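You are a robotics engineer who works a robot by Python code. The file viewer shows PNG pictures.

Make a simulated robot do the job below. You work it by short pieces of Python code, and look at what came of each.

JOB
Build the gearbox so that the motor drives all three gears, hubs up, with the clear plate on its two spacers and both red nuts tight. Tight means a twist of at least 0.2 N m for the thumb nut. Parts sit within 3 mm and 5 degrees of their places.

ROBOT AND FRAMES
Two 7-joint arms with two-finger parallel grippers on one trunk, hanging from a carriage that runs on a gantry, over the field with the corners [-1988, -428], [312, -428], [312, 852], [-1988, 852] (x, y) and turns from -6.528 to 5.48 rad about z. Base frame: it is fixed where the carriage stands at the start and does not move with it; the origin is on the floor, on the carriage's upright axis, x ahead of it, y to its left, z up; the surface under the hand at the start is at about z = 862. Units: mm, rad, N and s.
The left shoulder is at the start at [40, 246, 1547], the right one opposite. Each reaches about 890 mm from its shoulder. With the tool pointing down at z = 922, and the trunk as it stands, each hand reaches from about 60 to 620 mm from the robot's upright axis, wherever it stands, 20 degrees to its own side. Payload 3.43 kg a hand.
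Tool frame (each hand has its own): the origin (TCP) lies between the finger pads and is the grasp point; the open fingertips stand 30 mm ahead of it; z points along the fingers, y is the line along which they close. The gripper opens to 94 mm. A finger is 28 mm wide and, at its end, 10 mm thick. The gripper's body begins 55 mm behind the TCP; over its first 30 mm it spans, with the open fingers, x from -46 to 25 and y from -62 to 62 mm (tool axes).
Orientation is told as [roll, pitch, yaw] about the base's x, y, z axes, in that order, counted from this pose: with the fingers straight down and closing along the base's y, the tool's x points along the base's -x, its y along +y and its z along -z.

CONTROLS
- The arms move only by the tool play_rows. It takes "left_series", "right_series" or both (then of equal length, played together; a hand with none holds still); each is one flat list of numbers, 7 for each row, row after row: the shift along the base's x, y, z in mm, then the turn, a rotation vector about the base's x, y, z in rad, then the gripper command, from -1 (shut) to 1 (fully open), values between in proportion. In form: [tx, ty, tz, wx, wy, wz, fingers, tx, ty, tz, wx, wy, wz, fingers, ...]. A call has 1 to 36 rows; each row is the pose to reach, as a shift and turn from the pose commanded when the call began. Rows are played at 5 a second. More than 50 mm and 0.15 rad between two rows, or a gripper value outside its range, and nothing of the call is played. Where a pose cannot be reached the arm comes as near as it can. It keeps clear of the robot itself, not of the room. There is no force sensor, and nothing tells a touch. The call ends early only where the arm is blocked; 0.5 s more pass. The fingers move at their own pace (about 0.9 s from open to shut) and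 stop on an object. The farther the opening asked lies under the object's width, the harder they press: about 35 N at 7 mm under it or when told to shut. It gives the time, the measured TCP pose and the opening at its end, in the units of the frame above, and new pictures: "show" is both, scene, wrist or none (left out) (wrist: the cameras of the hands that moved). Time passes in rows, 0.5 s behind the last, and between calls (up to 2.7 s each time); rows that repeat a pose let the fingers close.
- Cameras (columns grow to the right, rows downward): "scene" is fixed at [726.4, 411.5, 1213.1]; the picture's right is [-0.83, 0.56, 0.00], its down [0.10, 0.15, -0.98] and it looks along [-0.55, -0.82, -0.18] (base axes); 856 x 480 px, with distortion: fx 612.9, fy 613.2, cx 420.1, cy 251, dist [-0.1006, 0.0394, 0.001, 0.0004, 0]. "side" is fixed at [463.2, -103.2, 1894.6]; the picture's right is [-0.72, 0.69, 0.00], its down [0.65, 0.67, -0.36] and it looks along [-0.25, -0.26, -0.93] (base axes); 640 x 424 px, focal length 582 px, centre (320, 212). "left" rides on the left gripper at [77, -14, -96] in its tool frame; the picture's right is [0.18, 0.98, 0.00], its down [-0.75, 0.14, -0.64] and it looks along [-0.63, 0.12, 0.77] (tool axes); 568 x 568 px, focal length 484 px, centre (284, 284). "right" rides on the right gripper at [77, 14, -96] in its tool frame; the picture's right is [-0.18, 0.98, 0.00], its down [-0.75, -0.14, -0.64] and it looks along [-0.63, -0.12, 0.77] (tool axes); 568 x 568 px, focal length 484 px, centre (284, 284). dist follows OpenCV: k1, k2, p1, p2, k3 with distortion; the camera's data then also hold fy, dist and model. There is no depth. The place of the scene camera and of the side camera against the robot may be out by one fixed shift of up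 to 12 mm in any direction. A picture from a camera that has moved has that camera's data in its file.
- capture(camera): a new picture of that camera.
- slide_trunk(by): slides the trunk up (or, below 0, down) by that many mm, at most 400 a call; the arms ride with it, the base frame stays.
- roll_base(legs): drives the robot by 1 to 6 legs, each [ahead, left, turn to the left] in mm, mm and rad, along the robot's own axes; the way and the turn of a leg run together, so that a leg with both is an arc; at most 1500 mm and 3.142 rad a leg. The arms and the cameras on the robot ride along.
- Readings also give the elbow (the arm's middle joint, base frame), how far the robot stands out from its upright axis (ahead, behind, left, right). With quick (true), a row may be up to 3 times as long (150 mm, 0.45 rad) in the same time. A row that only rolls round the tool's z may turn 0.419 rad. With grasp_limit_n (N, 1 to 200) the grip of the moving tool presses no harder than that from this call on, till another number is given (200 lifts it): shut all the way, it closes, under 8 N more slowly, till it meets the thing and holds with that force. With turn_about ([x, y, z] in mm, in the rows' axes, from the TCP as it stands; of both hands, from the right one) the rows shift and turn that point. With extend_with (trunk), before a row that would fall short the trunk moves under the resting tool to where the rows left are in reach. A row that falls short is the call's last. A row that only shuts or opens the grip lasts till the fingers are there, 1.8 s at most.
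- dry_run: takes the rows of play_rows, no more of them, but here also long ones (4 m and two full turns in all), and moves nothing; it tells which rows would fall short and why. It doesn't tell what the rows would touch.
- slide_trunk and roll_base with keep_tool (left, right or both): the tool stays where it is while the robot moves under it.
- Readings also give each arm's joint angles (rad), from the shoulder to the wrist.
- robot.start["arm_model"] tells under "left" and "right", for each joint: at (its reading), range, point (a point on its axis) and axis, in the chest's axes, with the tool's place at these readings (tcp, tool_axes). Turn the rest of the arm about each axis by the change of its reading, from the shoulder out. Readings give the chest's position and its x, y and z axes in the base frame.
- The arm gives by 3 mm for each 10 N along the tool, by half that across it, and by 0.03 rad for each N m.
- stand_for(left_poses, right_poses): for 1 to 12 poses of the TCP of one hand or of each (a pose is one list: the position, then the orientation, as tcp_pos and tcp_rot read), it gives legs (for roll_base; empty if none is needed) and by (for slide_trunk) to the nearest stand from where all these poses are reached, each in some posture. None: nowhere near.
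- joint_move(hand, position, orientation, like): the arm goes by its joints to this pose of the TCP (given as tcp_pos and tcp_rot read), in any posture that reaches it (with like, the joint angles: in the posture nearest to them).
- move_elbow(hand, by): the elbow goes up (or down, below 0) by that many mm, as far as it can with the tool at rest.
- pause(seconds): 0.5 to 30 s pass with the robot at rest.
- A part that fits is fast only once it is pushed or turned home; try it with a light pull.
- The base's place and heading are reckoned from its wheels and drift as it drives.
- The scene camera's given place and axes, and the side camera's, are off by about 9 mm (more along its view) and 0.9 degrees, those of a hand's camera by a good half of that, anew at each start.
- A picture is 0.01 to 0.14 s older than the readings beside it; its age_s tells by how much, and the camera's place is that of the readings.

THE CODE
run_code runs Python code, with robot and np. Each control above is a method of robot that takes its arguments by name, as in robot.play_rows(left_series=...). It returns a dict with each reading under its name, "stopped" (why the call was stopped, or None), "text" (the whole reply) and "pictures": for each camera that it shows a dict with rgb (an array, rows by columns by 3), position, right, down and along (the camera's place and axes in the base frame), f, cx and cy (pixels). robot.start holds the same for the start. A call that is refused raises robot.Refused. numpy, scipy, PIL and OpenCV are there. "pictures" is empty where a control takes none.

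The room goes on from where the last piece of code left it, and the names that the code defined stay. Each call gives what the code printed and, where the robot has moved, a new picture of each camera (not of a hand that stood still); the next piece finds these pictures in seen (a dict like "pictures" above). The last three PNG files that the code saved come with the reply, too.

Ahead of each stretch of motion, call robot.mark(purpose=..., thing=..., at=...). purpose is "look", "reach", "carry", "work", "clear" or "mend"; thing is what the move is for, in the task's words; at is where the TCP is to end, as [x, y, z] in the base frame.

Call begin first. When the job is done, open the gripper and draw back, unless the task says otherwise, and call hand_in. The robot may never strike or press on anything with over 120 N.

Request:
begin()

```text
The code runs in /workdir/runs/start0.
clock: 0.0
left_tcp_pos: [594.8, -30.3, 1169.3]
left_tcp_rot: [0.0, 0.0, -0.001]
left_gripper_width: 94.0
left_joint angles: [0.721, -0.318, -0.37, 0.972, 0.112, -1.749, 0.372]
left_elbow: [271.7, 131.8, 1326.7]
right_tcp_pos: [372.5, -464.6, 1241.0]
right_tcp_rot: [0.0, -0.001, 0.0]
right_gripper_width: 94.2
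right_joint angles: [-0.56, 1.957, 0.173, 2.005, -1.058, 0.126, 2.18]
right_elbow: [137.0, -556.2, 1643.3]
trunk travel left (down, up): [-700.0, 81.0]
robot x, y, heading: [2.3, -1.4, 0.003]
stands out: [645.0, 94.0, 319.0, 639.0]
chest position: [0.1, 0.7, 1547.4]
chest axes: [[1.0, 0.0, 0.0], [0.0, 1.0, 0.0], [0.0, 0.0, 1.0]]
at 0 s; pictures: scene, right, left, side
```

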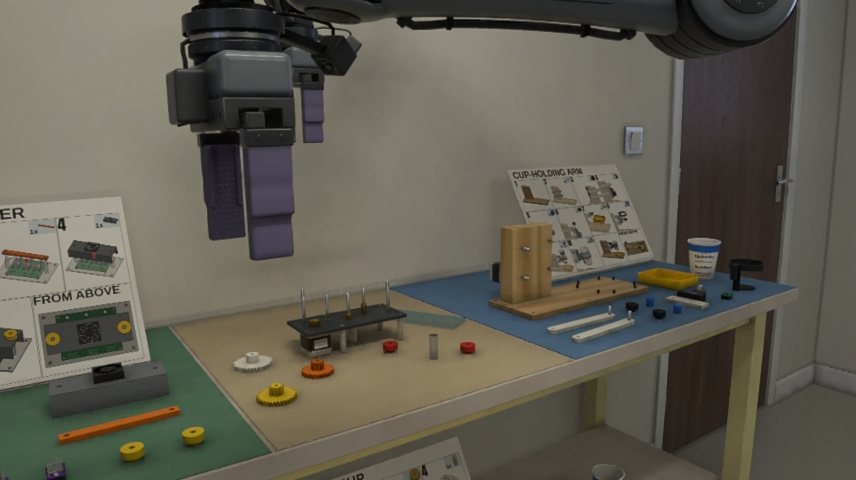

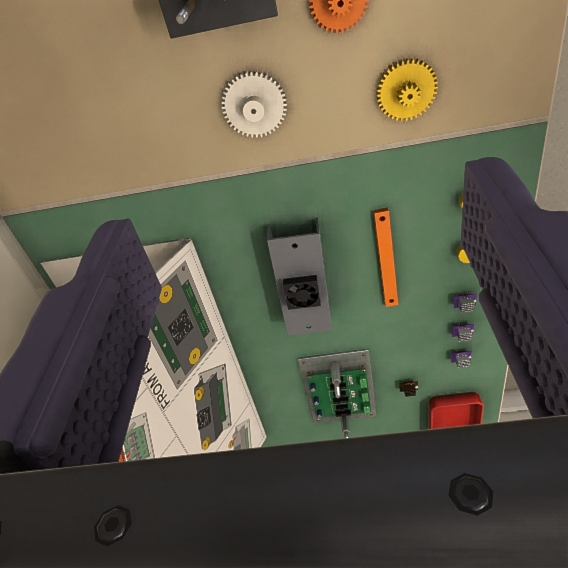

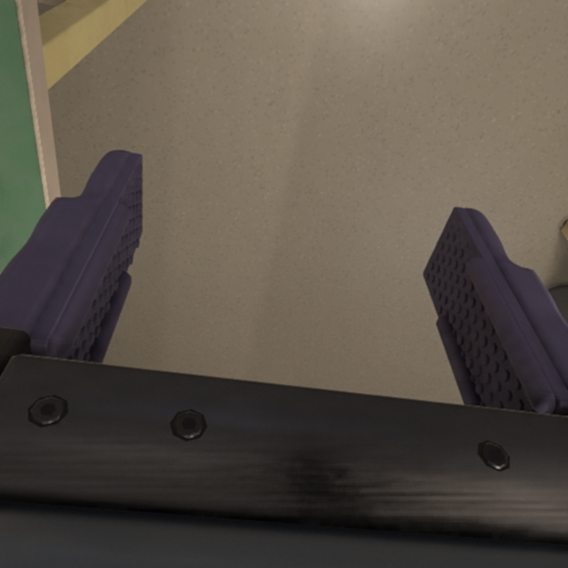

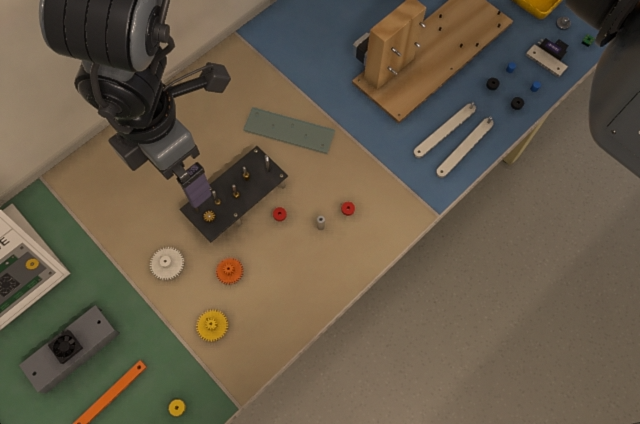

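```python
import json, os
from PIL import Image
s=robot.start
for k,v in s.items():
    if k=='pictures':
        for c,p in v.items(): print(c,{a:(b if a!='rgb' else b.shape) for a,b in p.items()})
    else: print(k,v)
print(os.getcwd(), os.listdir('.'))
def save(img,name,box=None,sc=1):
    im=Image.fromarray(img)
    if box: im=im.crop(box)
    if sc!=1: im=im.resize((int(im.width*sc),int(im.height*sc)),Image.LANCZOS)
    im.save(name)
save(s['pictures']['scene']['rgb'],'a.png',(200,260,520,430),4)
save(s['pictures']['side']['rgb'],'b.png',(130,90,390,360),4)
```

```text
stopped None
text clock: 0.0
left_tcp_pos: [594.8, -30.3, 1169.3]
left_tcp_rot: [0.0, 0.0, -0.001]
left_gripper_width: 94.0
left_joint angles: [0.721, -0.318, -0.37, 0.972, 0.112, -1.749, 0.372]
left_elbow: [271.7, 131.8, 1326.7]
right_tcp_pos: [372.5, -464.6, 1241.0]
right_tcp_rot: [0.0, -0.001, 0.0]
right_gripper_width: 94.2
right_joint angles: [-0.56, 1.957, 0.173, 2.005, -1.058, 0.126, 2.18]
right_elbow: [137.0, -556.2, 1643.3]
trunk travel left (down, up): [-700.0, 81.0]
robot x, y, heading: [2.3, -1.4, 0.003]
stands out: [645.0, 94.0, 319.0, 639.0]
chest position: [0.1, 0.7, 1547.4]
chest axes: [[1.0, 0.0, 0.0], [0.0, 1.0, 0.0], [0.0, 0.0, 1.0]]
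clock 0.0
left_tcp_pos [594.8, -30.3, 1169.3]
left_tcp_rot [0.0, 0.0, -0.001]
left_gripper_width 94.0
left_joint angles [0.721, -0.318, -0.37, 0.972, 0.112, -1.749, 0.372]
left_elbow [271.7, 131.8, 1326.7]
right_tcp_pos [372.5, -464.6, 1241.0]
right_tcp_rot [0.0, -0.001, 0.0]
right_gripper_width 94.2
right_joint angles [-0.56, 1.957, 0.173, 2.005, -1.058, 0.126, 2.18]
right_elbow [137.0, -556.2, 1643.3]
trunk travel left (down, up) [-700.0, 81.0]
robot x, y, heading [2.3, -1.4, 0.003]
stands out [645.0, 94.0, 319.0, 639.0]
chest position [0.1, 0.7, 1547.4]
chest axes [[1.0, 0.0, 0.0], [0.0, 1.0, 0.0], [0.0, 0.0, 1.0]]
scene {'position': array([ 726.4,  411.5, 1213.1]), 'right': array([-0.8293,  0.5589,  0.    ]), 'down': array([ 0.1007,  0.1494, -0.9836]), 'along': array([-0.5497, -0.8157, -0.1801]), 'f': 612.9, 'cx': 420.1, 'cy': 251.0, 'fy': 613.2, 'dist': array([-0.1006,  0.0394,  0.001 ,  0.0004,  0.    ]), 'model': 'radial', 'age_s': 0.116, 'rgb': (480, 856, 3)}
right {'position': array([ 294.5, -449.1, 1339.7]), 'right': array([1.851e-01, 9.827e-01, 1.000e-04]), 'down': array([ 0.7538, -0.1421,  0.6416]), 'along': array([ 0.6305, -0.1187, -0.767 ]), 'f': 484.2, 'cx': 284.0, 'cy': 284.0, 'age_s': 0.13, 'rgb': (568, 568, 3)}
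left {'position': array([ 519. ,  -44.5, 1265.8]), 'right': array([-1.841e-01,  9.829e-01,  4.000e-04]), 'down': array([0.7531, 0.1407, 0.6427]), 'along': array([ 0.6317,  0.1185, -0.7661]), 'f': 484.2, 'cx': 284.0, 'cy': 284.0, 'age_s': 0.126, 'rgb': (568, 568, 3)}
side {'position': array([ 463.2, -103.2, 1894.6]), 'right': array([-0.72 ,  0.694,  0.   ]), 'down': array([ 0.647 ,  0.6711, -0.3619]), 'along': array([-0.2512, -0.2606, -0.9322]), 'f': 582.5, 'cx': 320.0, 'cy': 212.0, 'age_s': 0.119, 'rgb': (424, 640, 3)}
arm_model {'left': {'at': [0.72134, -0.31782, -0.36984, 0.97197, 0.11257, -1.74952, 0.37158], 'range': [[-1.15192, 2.96706], [-0.40143, 2.56563], [-2.56563, 2.56563], [0.03491, 2.51327], [-1.46608, 1.46608], [-2.00713, 2.00713], [-3.00197, 3.00197]], 'point': [[40.0, 173.2, 0.0], [40.0, 246.2, 0.0], [103.8, 214.4, -72.5], [272.1, 129.6, -219.7], [523.6, -2.6, -200.5], [595.3, -30.5, -186.6], [595.3, -30.5, -241.6]], 'axis': [[0.0, -1.0, 0.0], [0.7509, 0.0, 0.6604], [-0.6274, 0.3125, 0.7133], [-0.4638, -0.8857, -0.02], [-0.1657, 0.0646, 0.9841], [-0.3632, -0.9317, 0.0], [-0.0001, 0.0, 1.0]], 'slides': [False, False, False, False, False, False, False], 'tcp': [595.3, -30.5, -376.6], 'tool_axes': [[-1.0, 0.0, -0.0001], [0.0, 1.0, 0.0], [0.0001, 0.0, -1.0]]}, 'right': {'at': [-0.5606, 1.95651, 0.17244, 2.00469, -1.05749, 0.12601, 2.18044], 'range': [[-1.15192, 2.96706], [-0.40143, 2.56563], [-2.56563, 2.56563], [0.03491, 2.51327], [-1.46608, 1.46608], [-2.00713, 2.00713], [-3.00197, 3.00197]], 'point': [[40.0, -173.2, 0.0], [40.0, -246.2, 0.0], [60.3, -340.4, 32.4], [136.5, -558.1, 95.8], [366.4, -456.7, -38.1], [372.1, -464.7, -115.7], [372.1, -464.7, -170.7]], 'axis': [[0.0, -1.0, 0.0], [-0.847, 0.0, 0.5317], [0.2, -0.9265, 0.3186], [0.34, 0.3706, 0.8643], [0.5678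, -0.8135, 0.1255], [0.82, 0.5724, 0.0001], [0.0, 0.0002, -1.0]], 'slides': [False, False, False, False, False, False, False], 'tcp': [372.1, -464.7, -305.7], 'tool_axes': [[-1.0, 0.0002, 0.0], [0.0002, 1.0, 0.0002], [0.0, 0.0002, -1.0]]}}
/workdir/runs/start0 ['now.json', '.link', '.new', '.mark', '.shown', 'printed.txt', 'pics']
at 0 s; pictures: a.png, b.png
```

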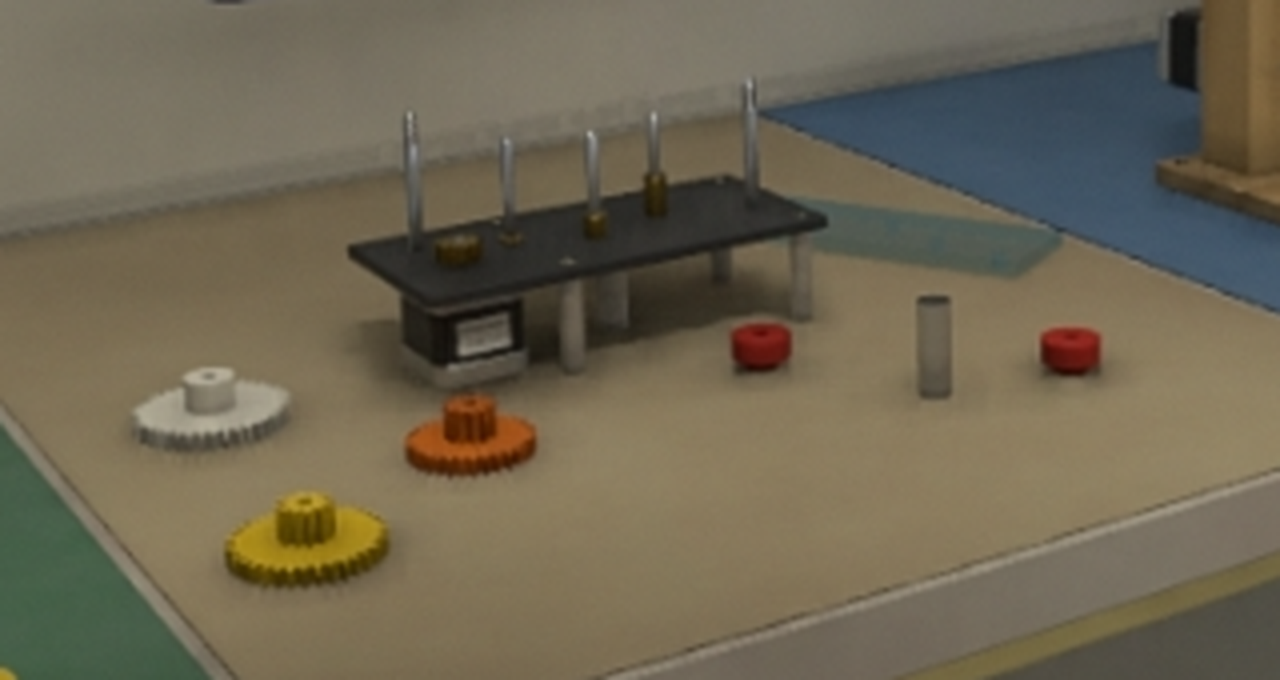

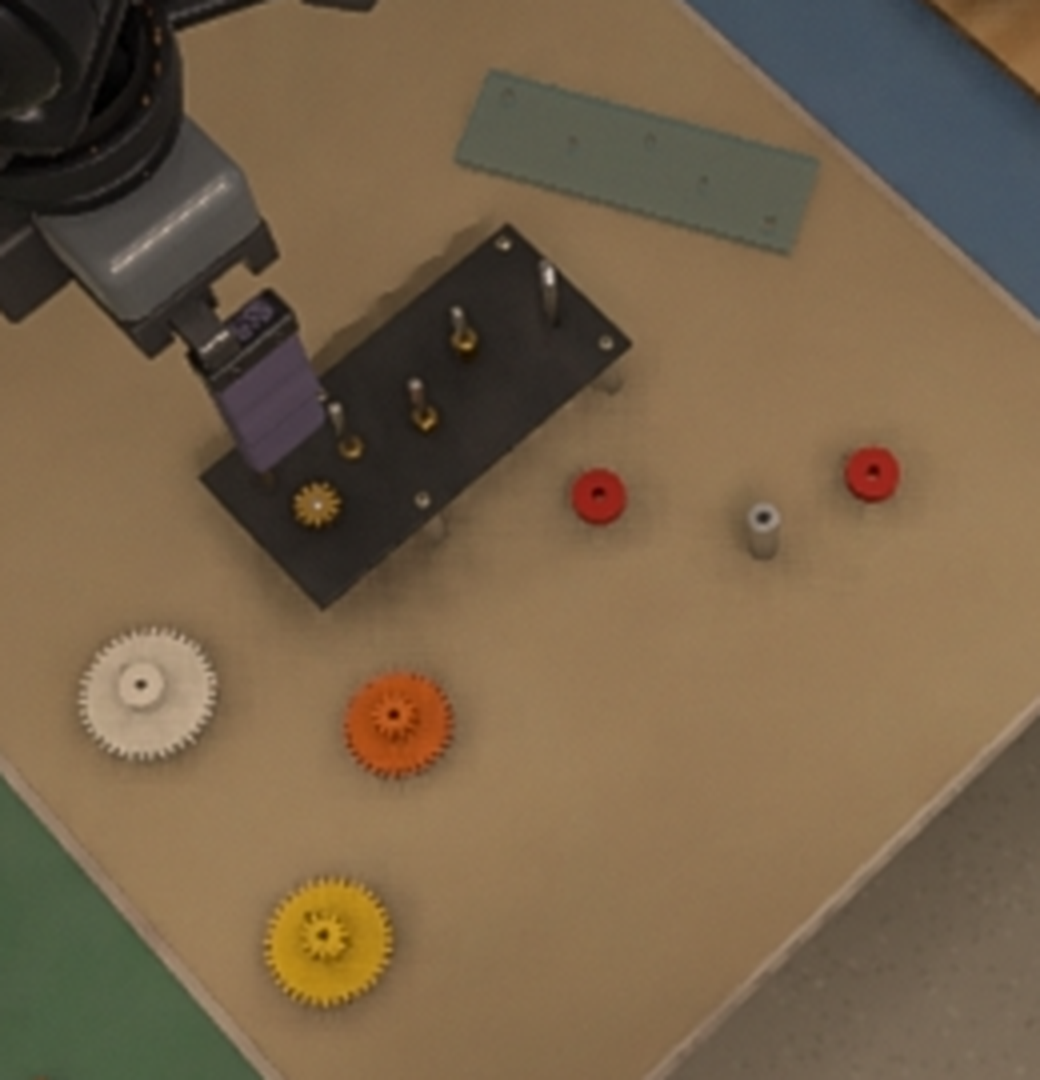

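```python
import cv2
from scipy.spatial.transform import Rotation as Rot
np.set_printoptions(precision=2,suppress=True,linewidth=160)
def ray(p,u,v):
    fx=p['f'];fy=p.get('fy',fx)
    if 'dist' in p:
        K=np.array([[fx,0,p['cx']],[0,fy,p['cy']],[0,0,1]])
        x,y=cv2.undistortPoints(np.array([[[u,v]]],float),K,np.array(p['dist']))[0,0]
    else:
        x=(u-p['cx'])/fx;y=(v-p['cy'])/fy
    d=np.array(p['along'])+x*np.array(p['right'])+y*np.array(p['down'])
    return np.array(p['position'],float),d/np.linalg.norm(d)
def onz(p,u,v,z):
    o,d=ray(p,u,v);return o+d*(z-o[2])/d[2]
def proj(p,X):
    X=np.array(X,float)-p['position']
    z=X@p['along'];x=X@p['right']/z;y=X@p['down']/z
    if 'dist' in p:
        k1,k2,p1,p2,k3=p['dist'];r2=x*x+y*y;g=1+k1*r2+k2*r2**2+k3*r2**3
        x,y=x*g+2*p1*x*y+p2*(r2+2*x*x),y*g+p1*(r2+2*y*y)+2*p2*x*y
    return np.array([p['cx']+p['f']*x,p['cy']+p.get('fy',p['f'])*y]).T
def tri(obs):
    A=np.zeros((3,3));b=np.zeros(3);rs=[]
    for p,u,v in obs:
        o,d=ray(p,u,v);M=np.eye(3)-np.outer(d,d);A+=M;b+=M@o;rs.append((o,M))
    X=np.linalg.solve(A,b)
    return X,[round(float(np.linalg.norm(M@(X-o))),1) for o,M in rs]
P0=s['pictures'];sc=P0['scene'];sd=P0['side'];rc=P0['right']
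A=lambda x,y:(sc,200+x/4-.5,260+y/4-.5)
B=lambda x,y:(sd,130+x/4-.5,90+y/4-.5)
pts={'white':[A(210,375),B(141,684),(rc,253.5,111)],'orange':[A(469,402),B(394,714),(rc,340,3)],'yellow':[A(305,500),B(323,935),(rc,410,96)],
'nut1':[A(761,330),B(598,492)],'nut2':[A(1071,334),B(873,471)],'sp':[A(934,299),B(764,517)],
'motor':[A(458,243),B(317,505)],'sh1':[A(507,138),B(335,408)],'sh2':[A(591,131),B(415,383)],'sh3':[A(654,112),B(457,312)],'postB':[A(750,79),B(546,265)],
'c1':[A(428,298),B(324,608)],'c2':[A(826,215),B(632,343)],'c3':[A(730,177),B(508,224)],'c4':[A(350,248),B(202,478)],
'pl1':[A(1018,275),B(791,253)],'pl2':[A(1063,236),B(820,160)]}
for k,o in pts.items(): print(k,*tri(o), tri(o[:2])[0])
for q in [(490,69),(820,160),(791,253),(456,160),(508,96),(573,143),(650,140),(703,181),(770,220)]:
    print(q,onz(*B(*q),865))
save(sc['rgb'],'a.png',(260,420,640,480),3)
save(rc['rgb'],'b.png',(140,0,460,150),4)
```

```text
white [ 448.45 -507.05  883.44] [16.2, 10.4, 5.9] [ 445.23 -508.71  880.1 ]
orange [ 375.82 -417.03  883.84] [14.8, 10.3, 4.6] [ 373.16 -417.7   882.14]
yellow [ 462.57 -362.75  883.92] [14.9, 10.5, 4.8] [ 459.77 -364.6   880.68]
nut1 [ 234.36 -432.61  880.1 ] [13.1, 13.1] [ 234.36 -432.61  880.1 ]
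nut2 [ 135.65 -349.65  882.33] [13.0, 13.0] [ 135.65 -349.65  882.33]
sp [ 194.47 -363.09  904.84] [12.4, 12.4] [ 194.47 -363.09  904.84]
motor [ 337.42 -503.99  917.72] [12.6, 12.6] [ 337.42 -503.99  917.72]
sh1 [ 307.04 -517.72  955.38] [12.4, 12.4] [ 307.04 -517.72  955.38]
sh2 [ 274.78 -501.77  957.05] [12.0, 12.0] [ 274.78 -501.77  957.05]
sh3 [ 238.33 -514.12  957.73] [12.7, 12.7] [ 238.33 -514.12  957.73]
postB [ 198.1  -498.61  970.06] [12.3, 12.3] [ 198.1  -498.61  970.06]
c1 [ 366.24 -468.29  908.73] [12.0, 12.0] [ 366.24 -468.29  908.73]
c2 [ 180.47 -465.41  913.07] [12.7, 12.7] [ 180.47 -465.41  913.07]
c3 [ 178.99 -552.45  910.47] [13.7, 13.7] [ 178.99 -552.45  910.47]
c4 [ 365.26 -554.88  907.48] [12.6, 12.6] [ 365.26 -554.88  907.48]
pl1 [  77.92 -462.93  867.77] [13.6, 13.6] [  77.92 -462.93  867.77]
pl2 [  32.77 -487.87  872.59] [14.2, 14.2] [  32.77 -487.87  872.59]
(490, 69) [ 125.8  -653.01  865.  ]
(820, 160) [  41.57 -498.67  865.  ]
(791, 253) [  88.37 -471.42  865.  ]
(456, 160) [ 173.03 -625.39  865.  ]
(508, 96) [ 129.71 -634.83  865.  ]
(573, 143) [ 124.24 -591.84  865.  ]
(650, 140) [  95.17 -566.22  865.  ]
(703, 181) [  92.01 -530.75  865.  ]
(770, 220) [  83.12 -491.77  865.  ]
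at 0 s; pictures: a.png, b.png
```

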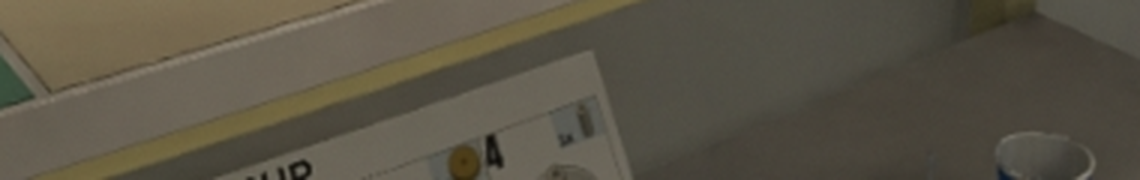

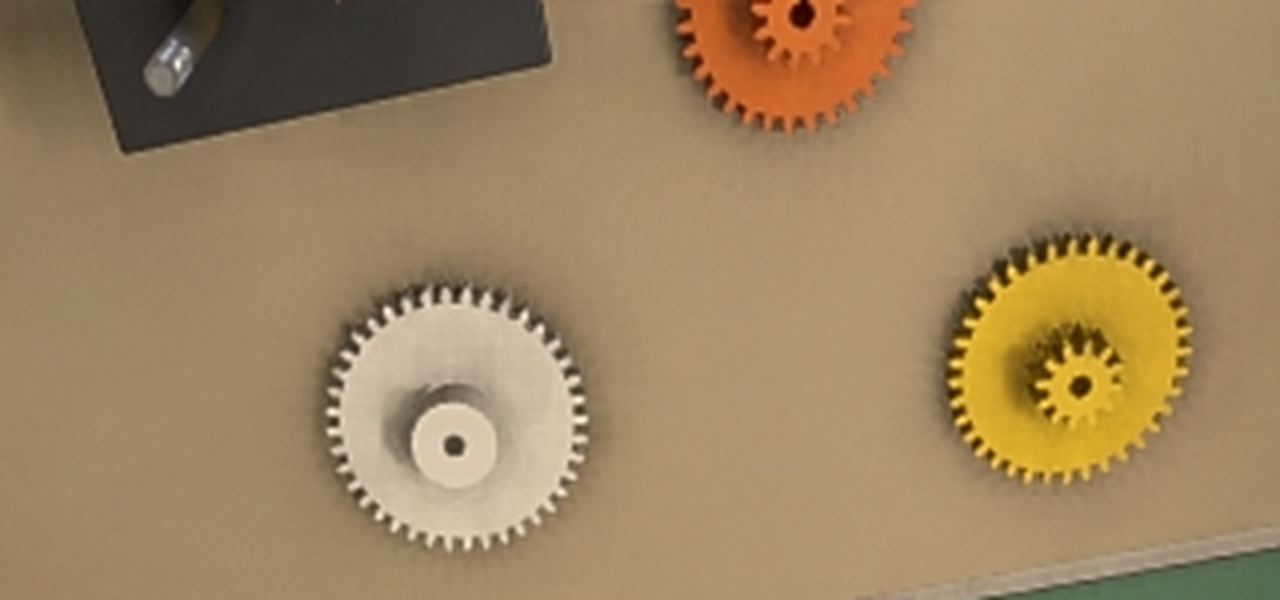

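```python
print('sp2',onz(*A(615,325),850), onz(*A(934,395),850), onz(*A(572,370),850),onz(*A(800,318),850),onz(*A(721,279),850))
print('wall',[onz(sd,*q,862) for q in [(40,178),(236,33),(243,408),(440,215)]])
for i in range(2):
    r=robot.capture(camera='right')
    print({k:v for k,v in r.items() if k not in('pictures','text')})
    print({a:b for a,b in r['pictures']['right'].items() if a!='rgb'})
for yaw in (0,-1.57,1.57):
  for tgt in [(375,-417,910),(463,-363,910),(448,-507,910),(307,-518,960),(198,-498,1000),(105,-562,895),(135,-350,895)]:
    d=np.array(tgt)-s['right_tcp_pos']
    r=robot.dry_run(right_series=[*d,0,0,yaw,0])
    print(yaw,tgt,r['text'].replace('\n',' | ')[:400])
```

```text
sp2 [ 229.36 -545.18  850.  ] [ 160.46 -389.43  850.  ] [ 273.38 -501.8   850.  ] [ 153.48 -506.74  850.  ] [ 154.   -578.05  850.  ]
wall [array([ 527.95, -821.05,  862.  ]), array([  27.78, -816.23,  862.  ]), array([ 523.63, -227.16,  862.  ]), array([  25.21, -229.42,  862.  ])]
{'stopped': None, 'taken': ''}
{'position': array([ 294.5, -449.1, 1339.7]), 'right': array([0.19, 0.98, 0.  ]), 'down': array([ 0.75, -0.14,  0.64]), 'along': array([ 0.63, -0.12, -0.77]), 'f': 484.2, 'cx': 284.0, 'cy': 284.0, 'age_s': 0.13}
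{'stopped': None, 'taken': ''}
{'position': array([ 294.5, -449.1, 1339.7]), 'right': array([0.19, 0.98, 0.  ]), 'down': array([ 0.75, -0.14,  0.64]), 'along': array([ 0.63, -0.12, -0.77]), 'f': 484.2, 'cx': 284.0, 'cy': 284.0, 'age_s': 0.13}
0 (375, -417, 910) right hand would fall short: row 1 (row 1: joint 1 at its end (1 is at the shoulder); short by 173.0 mm and 0.0 rad; another posture of the arm reaches the last pose; with extend_with the robot looks for a place from which the rows are in reach)
0 (463, -363, 910) right hand would fall short: row 1 (row 1: joint 1, 2 at its end (1 is at the shoulder); short by 199.0 mm and 0.0 rad; another posture of the arm reaches the last pose; with extend_with the robot looks for a place from which the rows are in reach)
0 (448, -507, 910) right hand would fall short: row 1 (row 1: joint 1 at its end (1 is at the shoulder); short by 187.0 mm and 0.0 rad; another posture of the arm reaches the last pose; with extend_with the robot looks for a place from which the rows are in reach)
0 (307, -518, 960) right hand would fall short: row 1 (row 1: joint 1 at its end (1 is at the shoulder); short by 106.0 mm and 0.0 rad; another posture of the arm reaches the last pose; with extend_with the robot looks for a place from which the rows are in reach)
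0 (198, -498, 1000) every row is in reach
0 (105, -562, 895) every row is in reach
0 (135, -350, 895) right hand would fall short: row 1 (row 1: joint 1 at its end (1 is at the shoulder); short by 218.0 mm and 0.0 rad; another posture of the arm reaches the last pose; with extend_with the robot looks for a place from which the rows are in reach)
-1.57 (375, -417, 910) right hand would fall short: row 1 (row 1: joint 1, 7 at its end (1 is at the shoulder); short by 183.0 mm and 0.855 rad; another posture of the arm reaches the last pose; with extend_with the robot looks for a place from which the rows are in reach)
-1.57 (463, -363, 910) right hand would fall short: row 1 (row 1: joint 1, 7 at its end (1 is at the shoulder); short by 214.0 mm and 0.925 rad; another posture of the arm reaches the last pose; with extend_with the robot looks for a place from which the rows are in reach)
-1.57 (448, -507, 910) right hand would fall short: row 1 (row 1: joint 1, 7 at its end (1 is at the shoulder); short by 189.0 mm and 0.855 rad; another posture of the arm reaches the last pose; with extend_with the robot looks for a place from which the rows are in reach)
-1.57 (307, -518, 960) right hand would fall short: row 1 (row 1: joint 1, 7 at its end (1 is at the shoulder); short by 117.0 mm and 0.628 rad; another posture of the arm reaches the last pose; with extend_with the robot looks for a place from which the rows are in reach)
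-1.57 (198, -498, 1000) every row is in reach
-1.57 (105, -562, 895) every row is in reach
-1.57 (135, -350, 895) right hand would fall short: row 1 (row 1: joint 1, 7 at its end (1 is at the shoulder); short by 218.0 mm and 0.785 rad; another posture of the arm reaches the last pose; with extend_with the robot looks for a place from which the rows are in reach)
1.57 (375, -417, 910) right hand would fall short: row 1 (row 1: joint 1 at its end (1 is at the shoulder); short by 174.0 mm and 0.803 rad; another posture of the arm reaches the last pose; with extend_with the robot looks for a place from which the rows are in reach)
1.57 (463, -363, 910) right hand would fall short: row 1 (row 1: joint 1, 2 at its end (1 is at the shoulder); short by 200.0 mm and 0.873 rad; another posture of the arm reaches the last pose; with extend_with the robot looks for a place from which the rows are in reach)
1.57 (448, -507, 910) right hand would fall short: row 1 (row 1: joint 1 at its end (1 is at the shoulder); short by 187.0 mm and 0.855 rad; another posture of the arm reaches the last pose; with extend_with the robot looks for a place from which the rows are in reach)
1.57 (307, -518, 960) right hand would fall short: row 1 (row 1: joint 1 at its end (1 is at the shoulder); short by 106.0 mm and 0.576 rad; another posture of the arm reaches the last pose; with extend_with the robot looks for a place from which the rows are in reach)
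1.57 (198, -498, 1000) every row is in reach
1.57 (105, -562, 895) every row is in reach
1.57 (135, -350, 895) right hand would fall short: row 1 (row 1: joint 1 at its end (1 is at the shoulder); short by 217.0 mm and 0.785 rad; another posture of the arm reaches the last pose; with extend_with the robot looks for a place from which the rows are in reach)
at 0 s; pictures: scene, side
```

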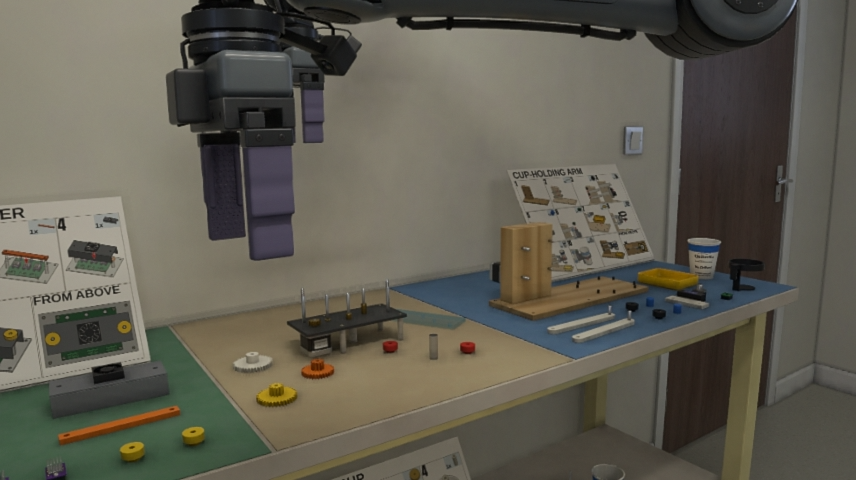

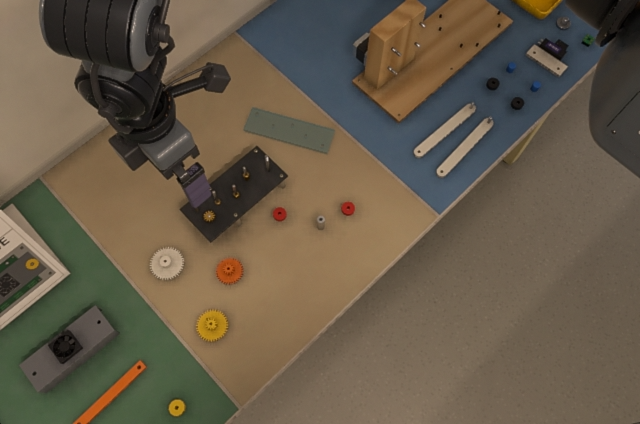

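```python
def avg(cam,n=6):
    ps=[robot.capture(camera=cam)['pictures'][cam] for i in range(n)]
    p=dict(ps[0]);p['rgb']=np.mean([q['rgb'].astype(float) for q in ps],0).round().astype(np.uint8);return p
sc0=avg('scene');sd0=avg('side');rc0=avg('right')
def gam(im,g=0.6): return (255*(im/255.)**g).astype(np.uint8)
save(gam(sc0['rgb']),'a.png',(275,275,425,365),8)
save(gam(sd0['rgb']),'b.png',(30,20,450,424),2.6)
save(gam(sc0['rgb']),'c.png',(150,250,600,480),3)
```

```text
at 0 s; pictures: a.png, b.png, c.png
```

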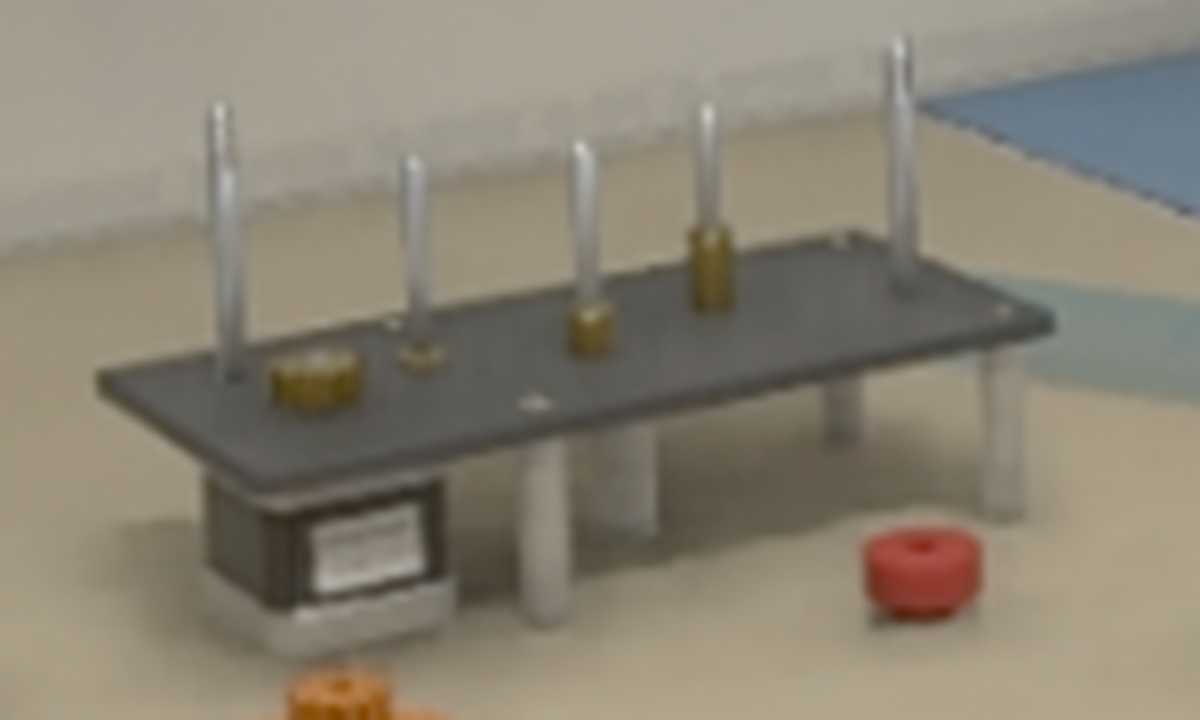

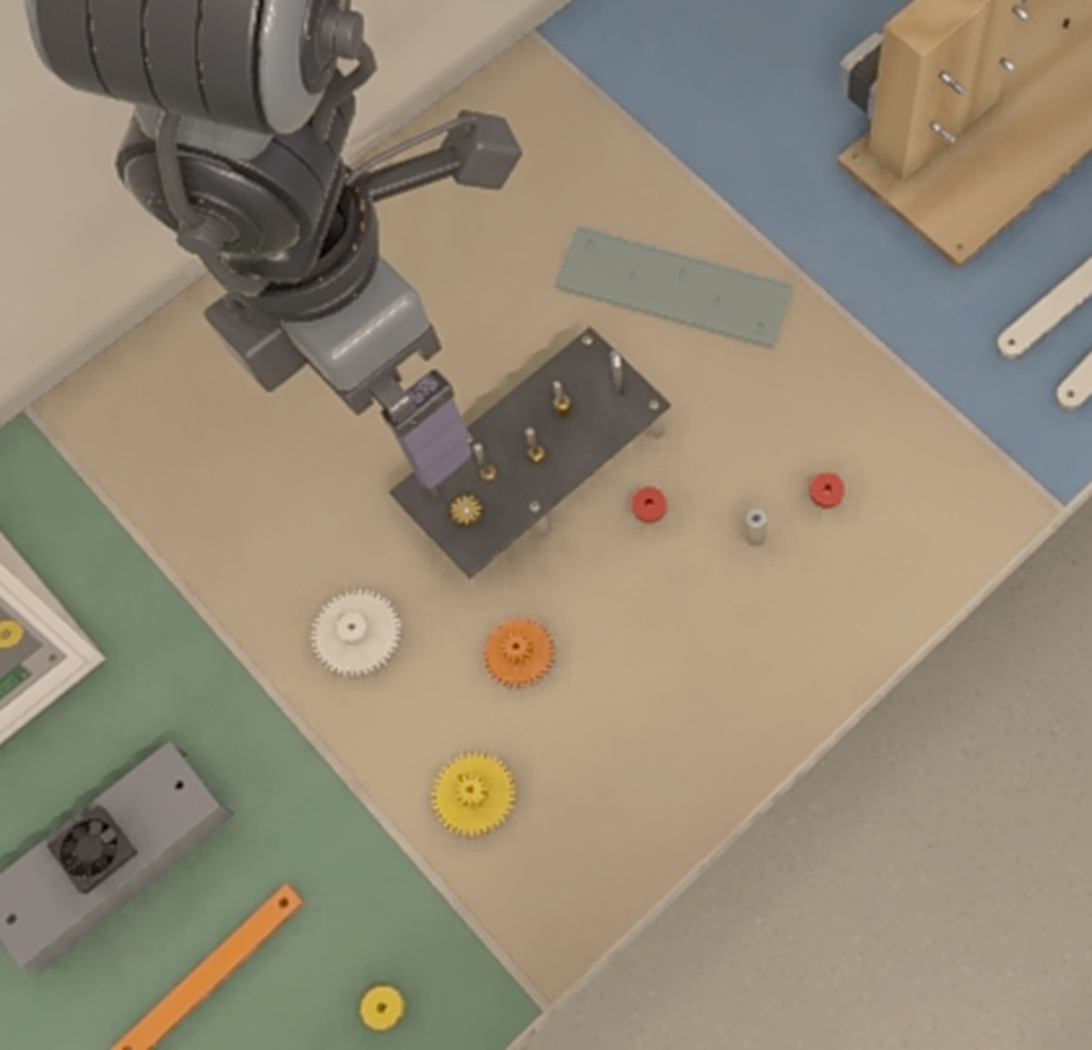

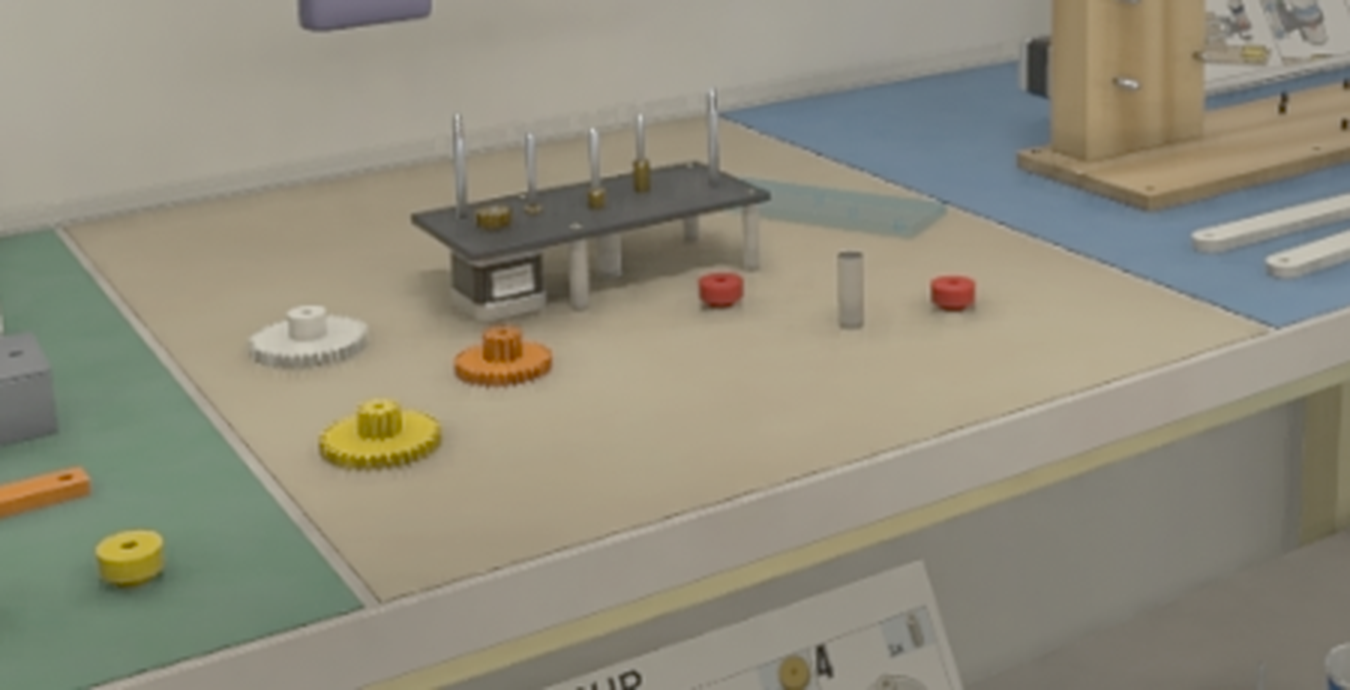

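```python
from scipy.optimize import least_squares
def pert(p,x):
    q=dict(p);R=Rot.from_rotvec(x[3:6]).as_matrix()
    q['position']=p['position']+x[:3]
    for k in('right','down','along'): q[k]=R@p[k]
    return q
E=lambda x,y:(sc,275+x/8-.5,275+y/8-.5)
pts.update({'scr1':[E(535,402),B(422,499)],'scr2':[E(1003,311),B(606,343)],'scr3':[E(840,240),B(504,243)],'matA':[(sc,173,325),(sd,40,178)],'matB':[(sc,391,288),(sd,236,33)],'matC':[(sc,275,450),(sd,241,407)],'matD':[(sc,573,358),(sd,438,214)]})
pts['c1'].append((rc,140+551/4-.5,61/4-.5));pts['c4'].append((rc,140+123/4-.5,153/4-.5))
pts['matA'].append((rc,5,215))
names=list(pts);X0=np.array([tri(pts[k])[0] for k in names])
def res(x):
    cams={id(sc):pert(sc,x[:6]),id(sd):pert(sd,x[6:12]),id(rc):pert(rc,x[12:18])}
    X=x[18:].reshape(-1,3);r=[]
    for k,Xi in zip(names,X):
        for p,u,v in pts[k]: r+=list((proj(cams[id(p)],Xi)-[u,v])/(1.5 if k.startswith('mat') else .6))
        if k.startswith('mat'): r.append((Xi[2]-862)/1)
    for i,(a,b) in enumerate([(8,.009),(8,.009),(3,.005)]): r+=list(x[6*i:6*i+3]/a)+list(x[6*i+3:6*i+6]/b)
    return np.array(r)
o=least_squares(res,np.r_[np.zeros(18),X0.ravel()],loss='soft_l1')
print(o.cost,o.x[:18].reshape(3,6)*[1,1,1,57,57,57])
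W=dict(zip(names,o.x[18:].reshape(-1,3)))
for k in W: print(k,W[k])
scC=pert(sc,o.x[:6]);sdC=pert(sd,o.x[6:12])
for n,q in dict(obj=(628,535),legFM=(546,622),legFR=(1003,515),legBR=(843,440)).items(): print(n,onz(scC,*E(*q)[1:],862))
print(onz(scC,*A(934,395)[1:],862))
```

```text
8.167607953368586 [[ 1.07  3.31  5.03 -0.31 -1.05  0.84]
 [ 0.66  2.31  2.73  0.1   0.33  0.09]
 [-0.24 -0.77 -4.14 -0.02  0.05 -0.22]]
white [ 452.81 -509.79  881.92]
orange [ 379.34 -419.66  882.69]
yellow [ 466.21 -365.1   882.52]
nut1 [ 239.8  -437.03  878.58]
nut2 [ 139.22 -355.15  879.15]
sp [ 198.78 -367.68  902.81]
motor [ 344.21 -506.76  918.2 ]
sh1 [ 313.56 -520.8   955.72]
sh2 [ 280.93 -505.28  956.95]
sh3 [ 244.25 -518.3   957.1 ]
postB [ 203.47 -503.29  968.94]
c1 [ 372.98 -470.56  909.52]
c2 [ 185.6  -470.57  911.17]
c3 [ 184.86 -558.05  908.66]
c4 [ 372.98 -558.5   908.19]
pl1 [  81.94 -469.96  863.87]
pl2 [  36.34 -495.75  868.07]
scr1 [ 307.11 -479.33  910.53]
scr2 [ 193.65 -479.    910.31]
scr3 [ 193.69 -551.19  910.26]
matA [ 521.78 -817.21  862.07]
matB [  19.68 -814.35  862.  ]
matC [ 519.71 -226.36  861.94]
matD [  19.32 -231.36  862.15]
obj [ 267.18 -519.96  862.  ]
legFM [ 306.91 -480.04  862.  ]
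legFR [ 192.52 -482.77  862.  ]
legBR [ 194.9  -551.09  862.  ]
[ 199.24 -368.02  862.  ]
at 0 s; pictures: none, as the robot has not moved
```

```python
AM=s['arm_model']
def fk(q,hand='right',chest=(0,0,1547.4),allp=False):
    m=AM[hand];R=np.eye(3);t=np.zeros(3);ps=[]
    for qi,a,p,ax in zip(q,m['at'],m['point'],m['axis']):
        p=np.array(p);ax=np.array(ax)/np.linalg.norm(ax)
        ps.append(R@p+t+chest)
        Ri=Rot.from_rotvec(ax*(qi-a)).as_matrix()
        t=R@(p-Ri@p)+t;R=R@Ri
    T=R@np.array(m['tcp'])+t+chest;Rt=R@np.array(m['tool_axes']).T
    return (T,Rt,ps) if allp else (T,Rt)
R0=np.diag([-1.,1,-1])
def Rrpy(rpy): return Rot.from_euler('xyz',rpy).as_matrix()@R0
def ik(pos,rpy,q0,hand='right',chest=(0,0,1547.4),wc=0.3):
    rg=np.array(AM[hand]['range']);Rd=Rrpy(rpy);mid=rg.mean(1);h=(rg[:,1]-rg[:,0])/2
    def f(q):
        T,R=fk(q,hand,chest)
        return np.r_[T-pos,300*Rot.from_matrix(R@Rd.T).as_rotvec(),wc*((q-mid)/h)**2*np.array([1,1,1,1,1,1,.1])]
    o=least_squares(f,np.clip(q0,rg[:,0]+1e-3,rg[:,1]-1e-3),bounds=(rg[:,0],rg[:,1]))
    return o.x,np.linalg.norm(o.fun[:6])
rng=np.random.default_rng(0);rg=np.array(AM['right']['range'])
for tgt in [(379,-420,1000),(280,-510,960)]:
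    sol=[]
    for i in range(25):
        q,e=ik(np.array(tgt),[0,0,0],rng.uniform(rg[:,0],rg[:,1]))
        if e<.5 and not any(np.abs(q-x).max()<.2 for x in sol): sol.append(q);print(tgt,q,fk(q,allp=True)[2][3])
print(robot.dry_run(right_series=[-100,0,-100,0,0,0,0]))
T=[(379,-420,905),(466,-365,905),(453,-510,905),(313,-520,950),(203,-503,1020),(105,-562,895),(139,-355,895)]
print(robot.stand_for(right_poses=[[*t,0,0,0] for t in T])['text'])
```

```text
(379, -420, 1000) [ 1.4  -0.15  2.33  1.59  0.79 -0.18 -3.  ] [ 369.84 -218.43 1468.61]
(379, -420, 1000) [-0.02  0.01  0.37  1.63  0.45 -1.61 -0.82] [  60.81 -260.46 1208.08]
(379, -420, 1000) [ 0.75  1.11 -1.38  1.55 -0.99 -0.32  1.88] [ 167.08 -535.26 1420.63]
(280, -510, 960) [ 1.03 -0.05  2.04  1.49  1.03 -0.5  -3.  ] [ 324.22 -258.17 1360.72]
(280, -510, 960) [ 0.28  1.28 -1.1   1.54 -0.76 -0.26  1.63] [  87.99 -562.77 1432.28]
(280, -510, 960) [ 1.28  0.16  2.41  1.54  0.77 -0.26  3.  ] [ 350.32 -320.37 1429.19]
{'stopped': None, 'text': 'every row is in reach', 'every row is in reach': '', 'pictures': {}}
legs: []
by: -200.0
at 0 s; pictures: scene, side
```

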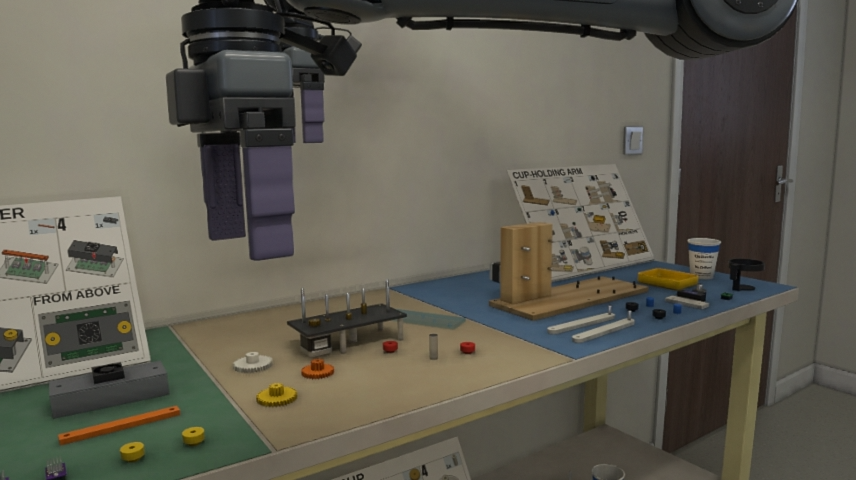

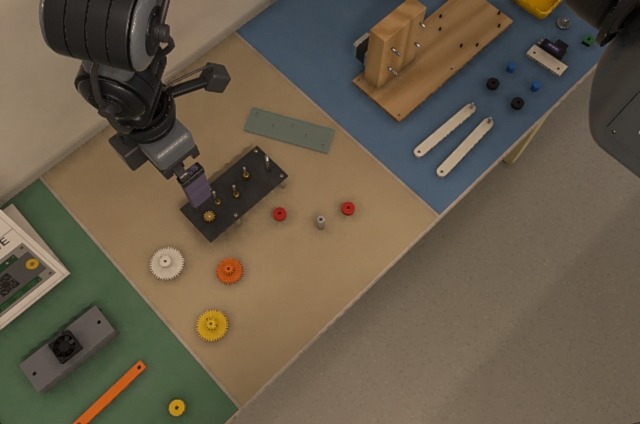

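```python
for cz in (1547,1450,1380):
    print(cz)
    for t in T+[(313,-520,1050)]:
        q,e=ik(np.array(t),[0,0,0],[0.75,1.11,-1.38,1.55,-0.99,-0.32,1.88],chest=(0,0,cz))
        q2,e2=ik(np.array(t),[0,0,0],[-0.02,0.01,0.37,1.63,0.45,-1.61,-0.82],chest=(0,0,cz))
        print(t,q,round(e,1),fk(q,chest=(0,0,cz),allp=True)[2][3].round(),'|',q2,round(e2,1),fk(q2,chest=(0,0,cz),allp=True)[2][3].round())
```

```text
1547
(379, -420, 905) [ 0.52  0.9  -1.18  1.21 -0.87 -0.36  1.62] 0.0 [ 166. -493. 1350.] | [ 0.15  0.69 -0.38  1.17 -1.02 -0.73  1.2 ] 0.0 [ 108. -452. 1284.]
(466, -365, 905) [ 0.68  0.63 -1.17  0.89 -0.96 -0.39  1.56] 0.0 [ 233. -423. 1329.] | [ 0.29  0.36 -0.09  0.94 -0.84 -1.07  0.75] 0.0 [ 162. -362. 1251.]
(453, -510, 905) [ 0.82  0.69 -1.5   0.56 -0.86  0.05  1.43] 0.0 [ 246. -438. 1356.] | [ 0.34  0.4   0.28  0.71 -0.6  -1.09  0.14] 0.0 [ 172. -387. 1267.]
(313, -520, 950) [ 0.39  1.2  -1.14  1.39 -0.81 -0.22  1.58] 0.0 [ 108. -552. 1414.] | [-0.03  0.09  0.82  1.42 -0.69 -1.43 -0.14] 0.0 [  51. -301. 1211.]
(203, -503, 1020) [ 0.09  1.57 -1.09  1.89 -0.59 -0.27  1.75] 0.0 [  57. -585. 1520.] | [-0.21 -0.12  0.77  1.89  0.66 -1.67 -1.44] 0.0 [ -10. -226. 1211.]
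(105, -562, 895) [-0.09  1.34 -1.24  1.45 -0.23 -0.12  1.52] 0.0 [  40. -569. 1440.] | [ 0.21 -0.12  1.52  1.41  0.68 -1.23 -2.17] 0.0 [ 111. -238. 1214.]
(139, -355, 895) [-0.04  1.13 -1.19  1.79 -0.39 -0.64  1.64] 0.0 [  45. -541. 1377.] | [-0.04  1.13 -1.19  1.79 -0.39 -0.64  1.64] 0.0 [  45. -541. 1377.]
(313, -520, 1050) [ 0.47  1.42 -1.1   1.69 -0.96 -0.21  1.74] 0.0 [  88. -577. 1483.] | [-0.06  0.07  0.62  1.74  0.5  -1.76 -1.11] 0.0 [  46. -288. 1209.]
1450
(379, -420, 905) [ 0.76  1.11 -1.39  1.56 -1.   -0.32  1.89] 0.0 [ 167. -536. 1325.] | [-0.03  0.01  0.36  1.63  0.46 -1.62 -0.82] 0.0 [  60. -261. 1111.]
(466, -365, 905) [ 1.    0.85 -1.57  1.31 -1.05 -0.24  1.96] 0.0 [ 248. -480. 1316.] | [ 0.15  0.04  0.23  1.44  0.23 -1.59 -0.46] 0.0 [ 120. -266. 1120.]
(453, -510, 905) [ 0.92  0.98 -1.46  1.08 -1.02 -0.1   1.61] 0.0 [ 212. -511. 1324.] | [ 0.26  0.22  0.6   1.19 -0.57 -1.52 -0.06] 0.0 [ 149. -337. 1141.]
(313, -520, 950) [ 0.47  1.41 -1.11  1.68 -0.95 -0.21  1.73] 0.0 [  89. -576. 1384.] | [-0.06  0.07  0.62  1.74  0.5  -1.75 -1.11] 0.0 [  47. -287. 1112.]
(203, -503, 1020) [ 0.16  1.83 -1.06  2.14 -0.66 -0.19  1.87] 0.0 [  45. -581. 1512.] | [-0.32  0.01  0.71  2.14  0.6  -1.96 -1.24] 0.0 [ -45. -270. 1121.]
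(105, -562, 895) [-0.05  1.63 -1.32  1.79 -0.21 -0.15  1.62] 0.0 [  47. -586. 1441.] | [-0.07 -0.16  1.21  1.76  0.63 -1.59 -1.85] 0.0 [  27. -221. 1111.]
(139, -355, 895) [ 0.01  1.36 -1.18  2.12 -0.52 -0.7   1.84] 0.0 [  53. -572. 1352.] | [-0.39 -0.4   0.51  2.06  1.36 -1.43 -1.98] 8.4 [ -55. -128. 1146.]
(313, -520, 1050) [ 0.22  1.59 -0.69  1.89 -1.12 -0.12  1.86] 0.0 [  66. -585. 1443.] | [ 0.03  0.03  0.79  1.97  0.   -2.01 -0.79] 1.9 [  72. -279. 1113.]
1380
(379, -420, 905) [ 0.98  1.22 -1.5   1.74 -1.11 -0.27  2.02] 0.0 [ 162. -554. 1300.] | [-0.05  0.11  0.28  1.82  0.51 -1.83 -0.77] 0.0 [  52. -293. 1043.]
(466, -365, 905) [ 1.23  0.94 -1.74  1.51 -1.12 -0.17  2.12] 0.0 [ 251. -501. 1300.] | [ 0.15  0.11  0.12  1.61  0.44 -1.79 -0.56] 0.0 [ 120. -288. 1052.]
(453, -510, 905) [ 1.12  1.11 -1.59  1.29 -1.11 -0.07  1.74] 0.0 [ 200. -536. 1301.] | [ 0.25  0.19  0.45  1.43  0.35 -1.74 -0.82] 0.0 [ 148. -323. 1067.]
(313, -520, 950) [ 0.4   1.54 -0.92  1.84 -1.08 -0.16  1.82] 0.0 [  72. -584. 1354.] | [-0.08  0.14  0.6   1.9   0.44 -1.95 -1.01] 0.0 [  40. -311. 1046.]
(203, -503, 1020) [ 0.28  2.01 -1.05  2.27 -0.74 -0.08  1.94] 0.0 [  22. -565. 1499.] | [-0.12 -0.18  0.99  2.3   0.   -2.01 -1.  ] 28.6 [  17. -210. 1042.]
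(105, -562, 895) [ 0.02  1.84 -1.37  1.98 -0.22 -0.13  1.65] 0.0 [  45. -581. 1441.] | [-0.2  -0.12  1.11  1.96  0.6  -1.8  -1.69] 0.0 [ -14. -234. 1044.]
(139, -355, 895) [ 0.06  1.52 -1.14  2.33 -0.65 -0.7   2.01] 0.0 [  56. -583. 1336.] | [-0.71 -0.18  0.25  2.32  0.96 -1.61 -1.26] 0.0 [-155. -195. 1106.]
(313, -520, 1050) [-0.15  1.94 -0.4   2.03 -0.93  0.1   2.01] 0.0 [  85. -567. 1484.] | [ 0.03  0.03  0.79  2.09  0.   -2.01 -0.79] 48.2 [  72. -278. 1043.]
at 0 s; pictures: none, as the robot has not moved
```

```python
LOG=[]
def rd(r):
    return np.array(r['right_tcp_pos'],float),np.array(r['right_tcp_rot'],float)
def snap(r,tag,n=4):
    p=avg('right',n);p['tcp'],p['rpy']=rd(r);p['w']=r['right_gripper_width'];p['tag']=tag;p['q']=r['right_joint angles']
    V[tag]=p;Image.fromarray(p['rgb']).save(f'/workdir/v_{tag}.jpg',quality=98)
    R=Rrpy(p['rpy']);print(tag,'tcp',p['tcp'],np.round(p['rpy'],4).tolist(),'w',p['w'],'cam in tool',R.T@(p['position']-p['tcp']),'q',p['q'])
    return p
V={}
rc0['tcp'],rc0['rpy']=rd(s);rc0['w']=94.2;V['0']=rc0
tg=np.array([390,-430,1080.])
q,e=ik(tg,[0,0,3.7],[0.75,1.11,-1.38,1.55,-0.99,-0.32,-1.9]);print(q,e)
robot.mark(purpose='reach',thing='orange gear',at=[379,-420,902])
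r=robot.joint_move(hand='right',position=tg.tolist(),orientation=[0,0,3.7-2*np.pi],like=q.tolist())
print(r['text'])
p=snap(r,'1');save(p['rgb'],'a.png',None,2)
```

```text
[ 1.03  1.22 -1.53  1.71 -1.12 -0.24 -1.7 ] 0.00027339625746676776
clock: 5.0
left_tcp_pos: [594.6, -30.4, 1169.3]
left_tcp_rot: [0.0, 0.0, -0.001]
left_gripper_width: 94.0
left_joint angles: [0.723, -0.318, -0.37, 0.976, 0.113, -1.754, 0.372]
left_elbow: [271.3, 129.9, 1325.2]
right_tcp_pos: [389.8, -430.9, 1080.2]
right_tcp_rot: [0.001, 0.001, -2.583]
right_gripper_width: 94.2
right_joint angles: [1.0, 1.22, -1.492, 1.712, -1.133, -0.248, -1.702]
right_elbow: [161.4, -553.6, 1467.4]
trunk travel left (down, up): [-700.0, 81.0]
robot x, y, heading: [2.3, -1.4, 0.003]
stands out: [645.0, 94.0, 319.0, 623.0]
chest position: [0.5, -0.1, 1544.9]
chest axes: [[1.0, 0.0, -0.0001], [0.0, 1.0, 0.0], [0.0001, 0.0, 1.0]]
1 tcp [ 389.8 -430.9 1080.2] [0.001, 0.001, -2.583] w 94.2 cam in tool [ 76.32  12.48 -96.61] q [1.0, 1.22, -1.492, 1.712, -1.133, -0.248, -1.702]
at 5 s; pictures: scene, right, side, a.png
```

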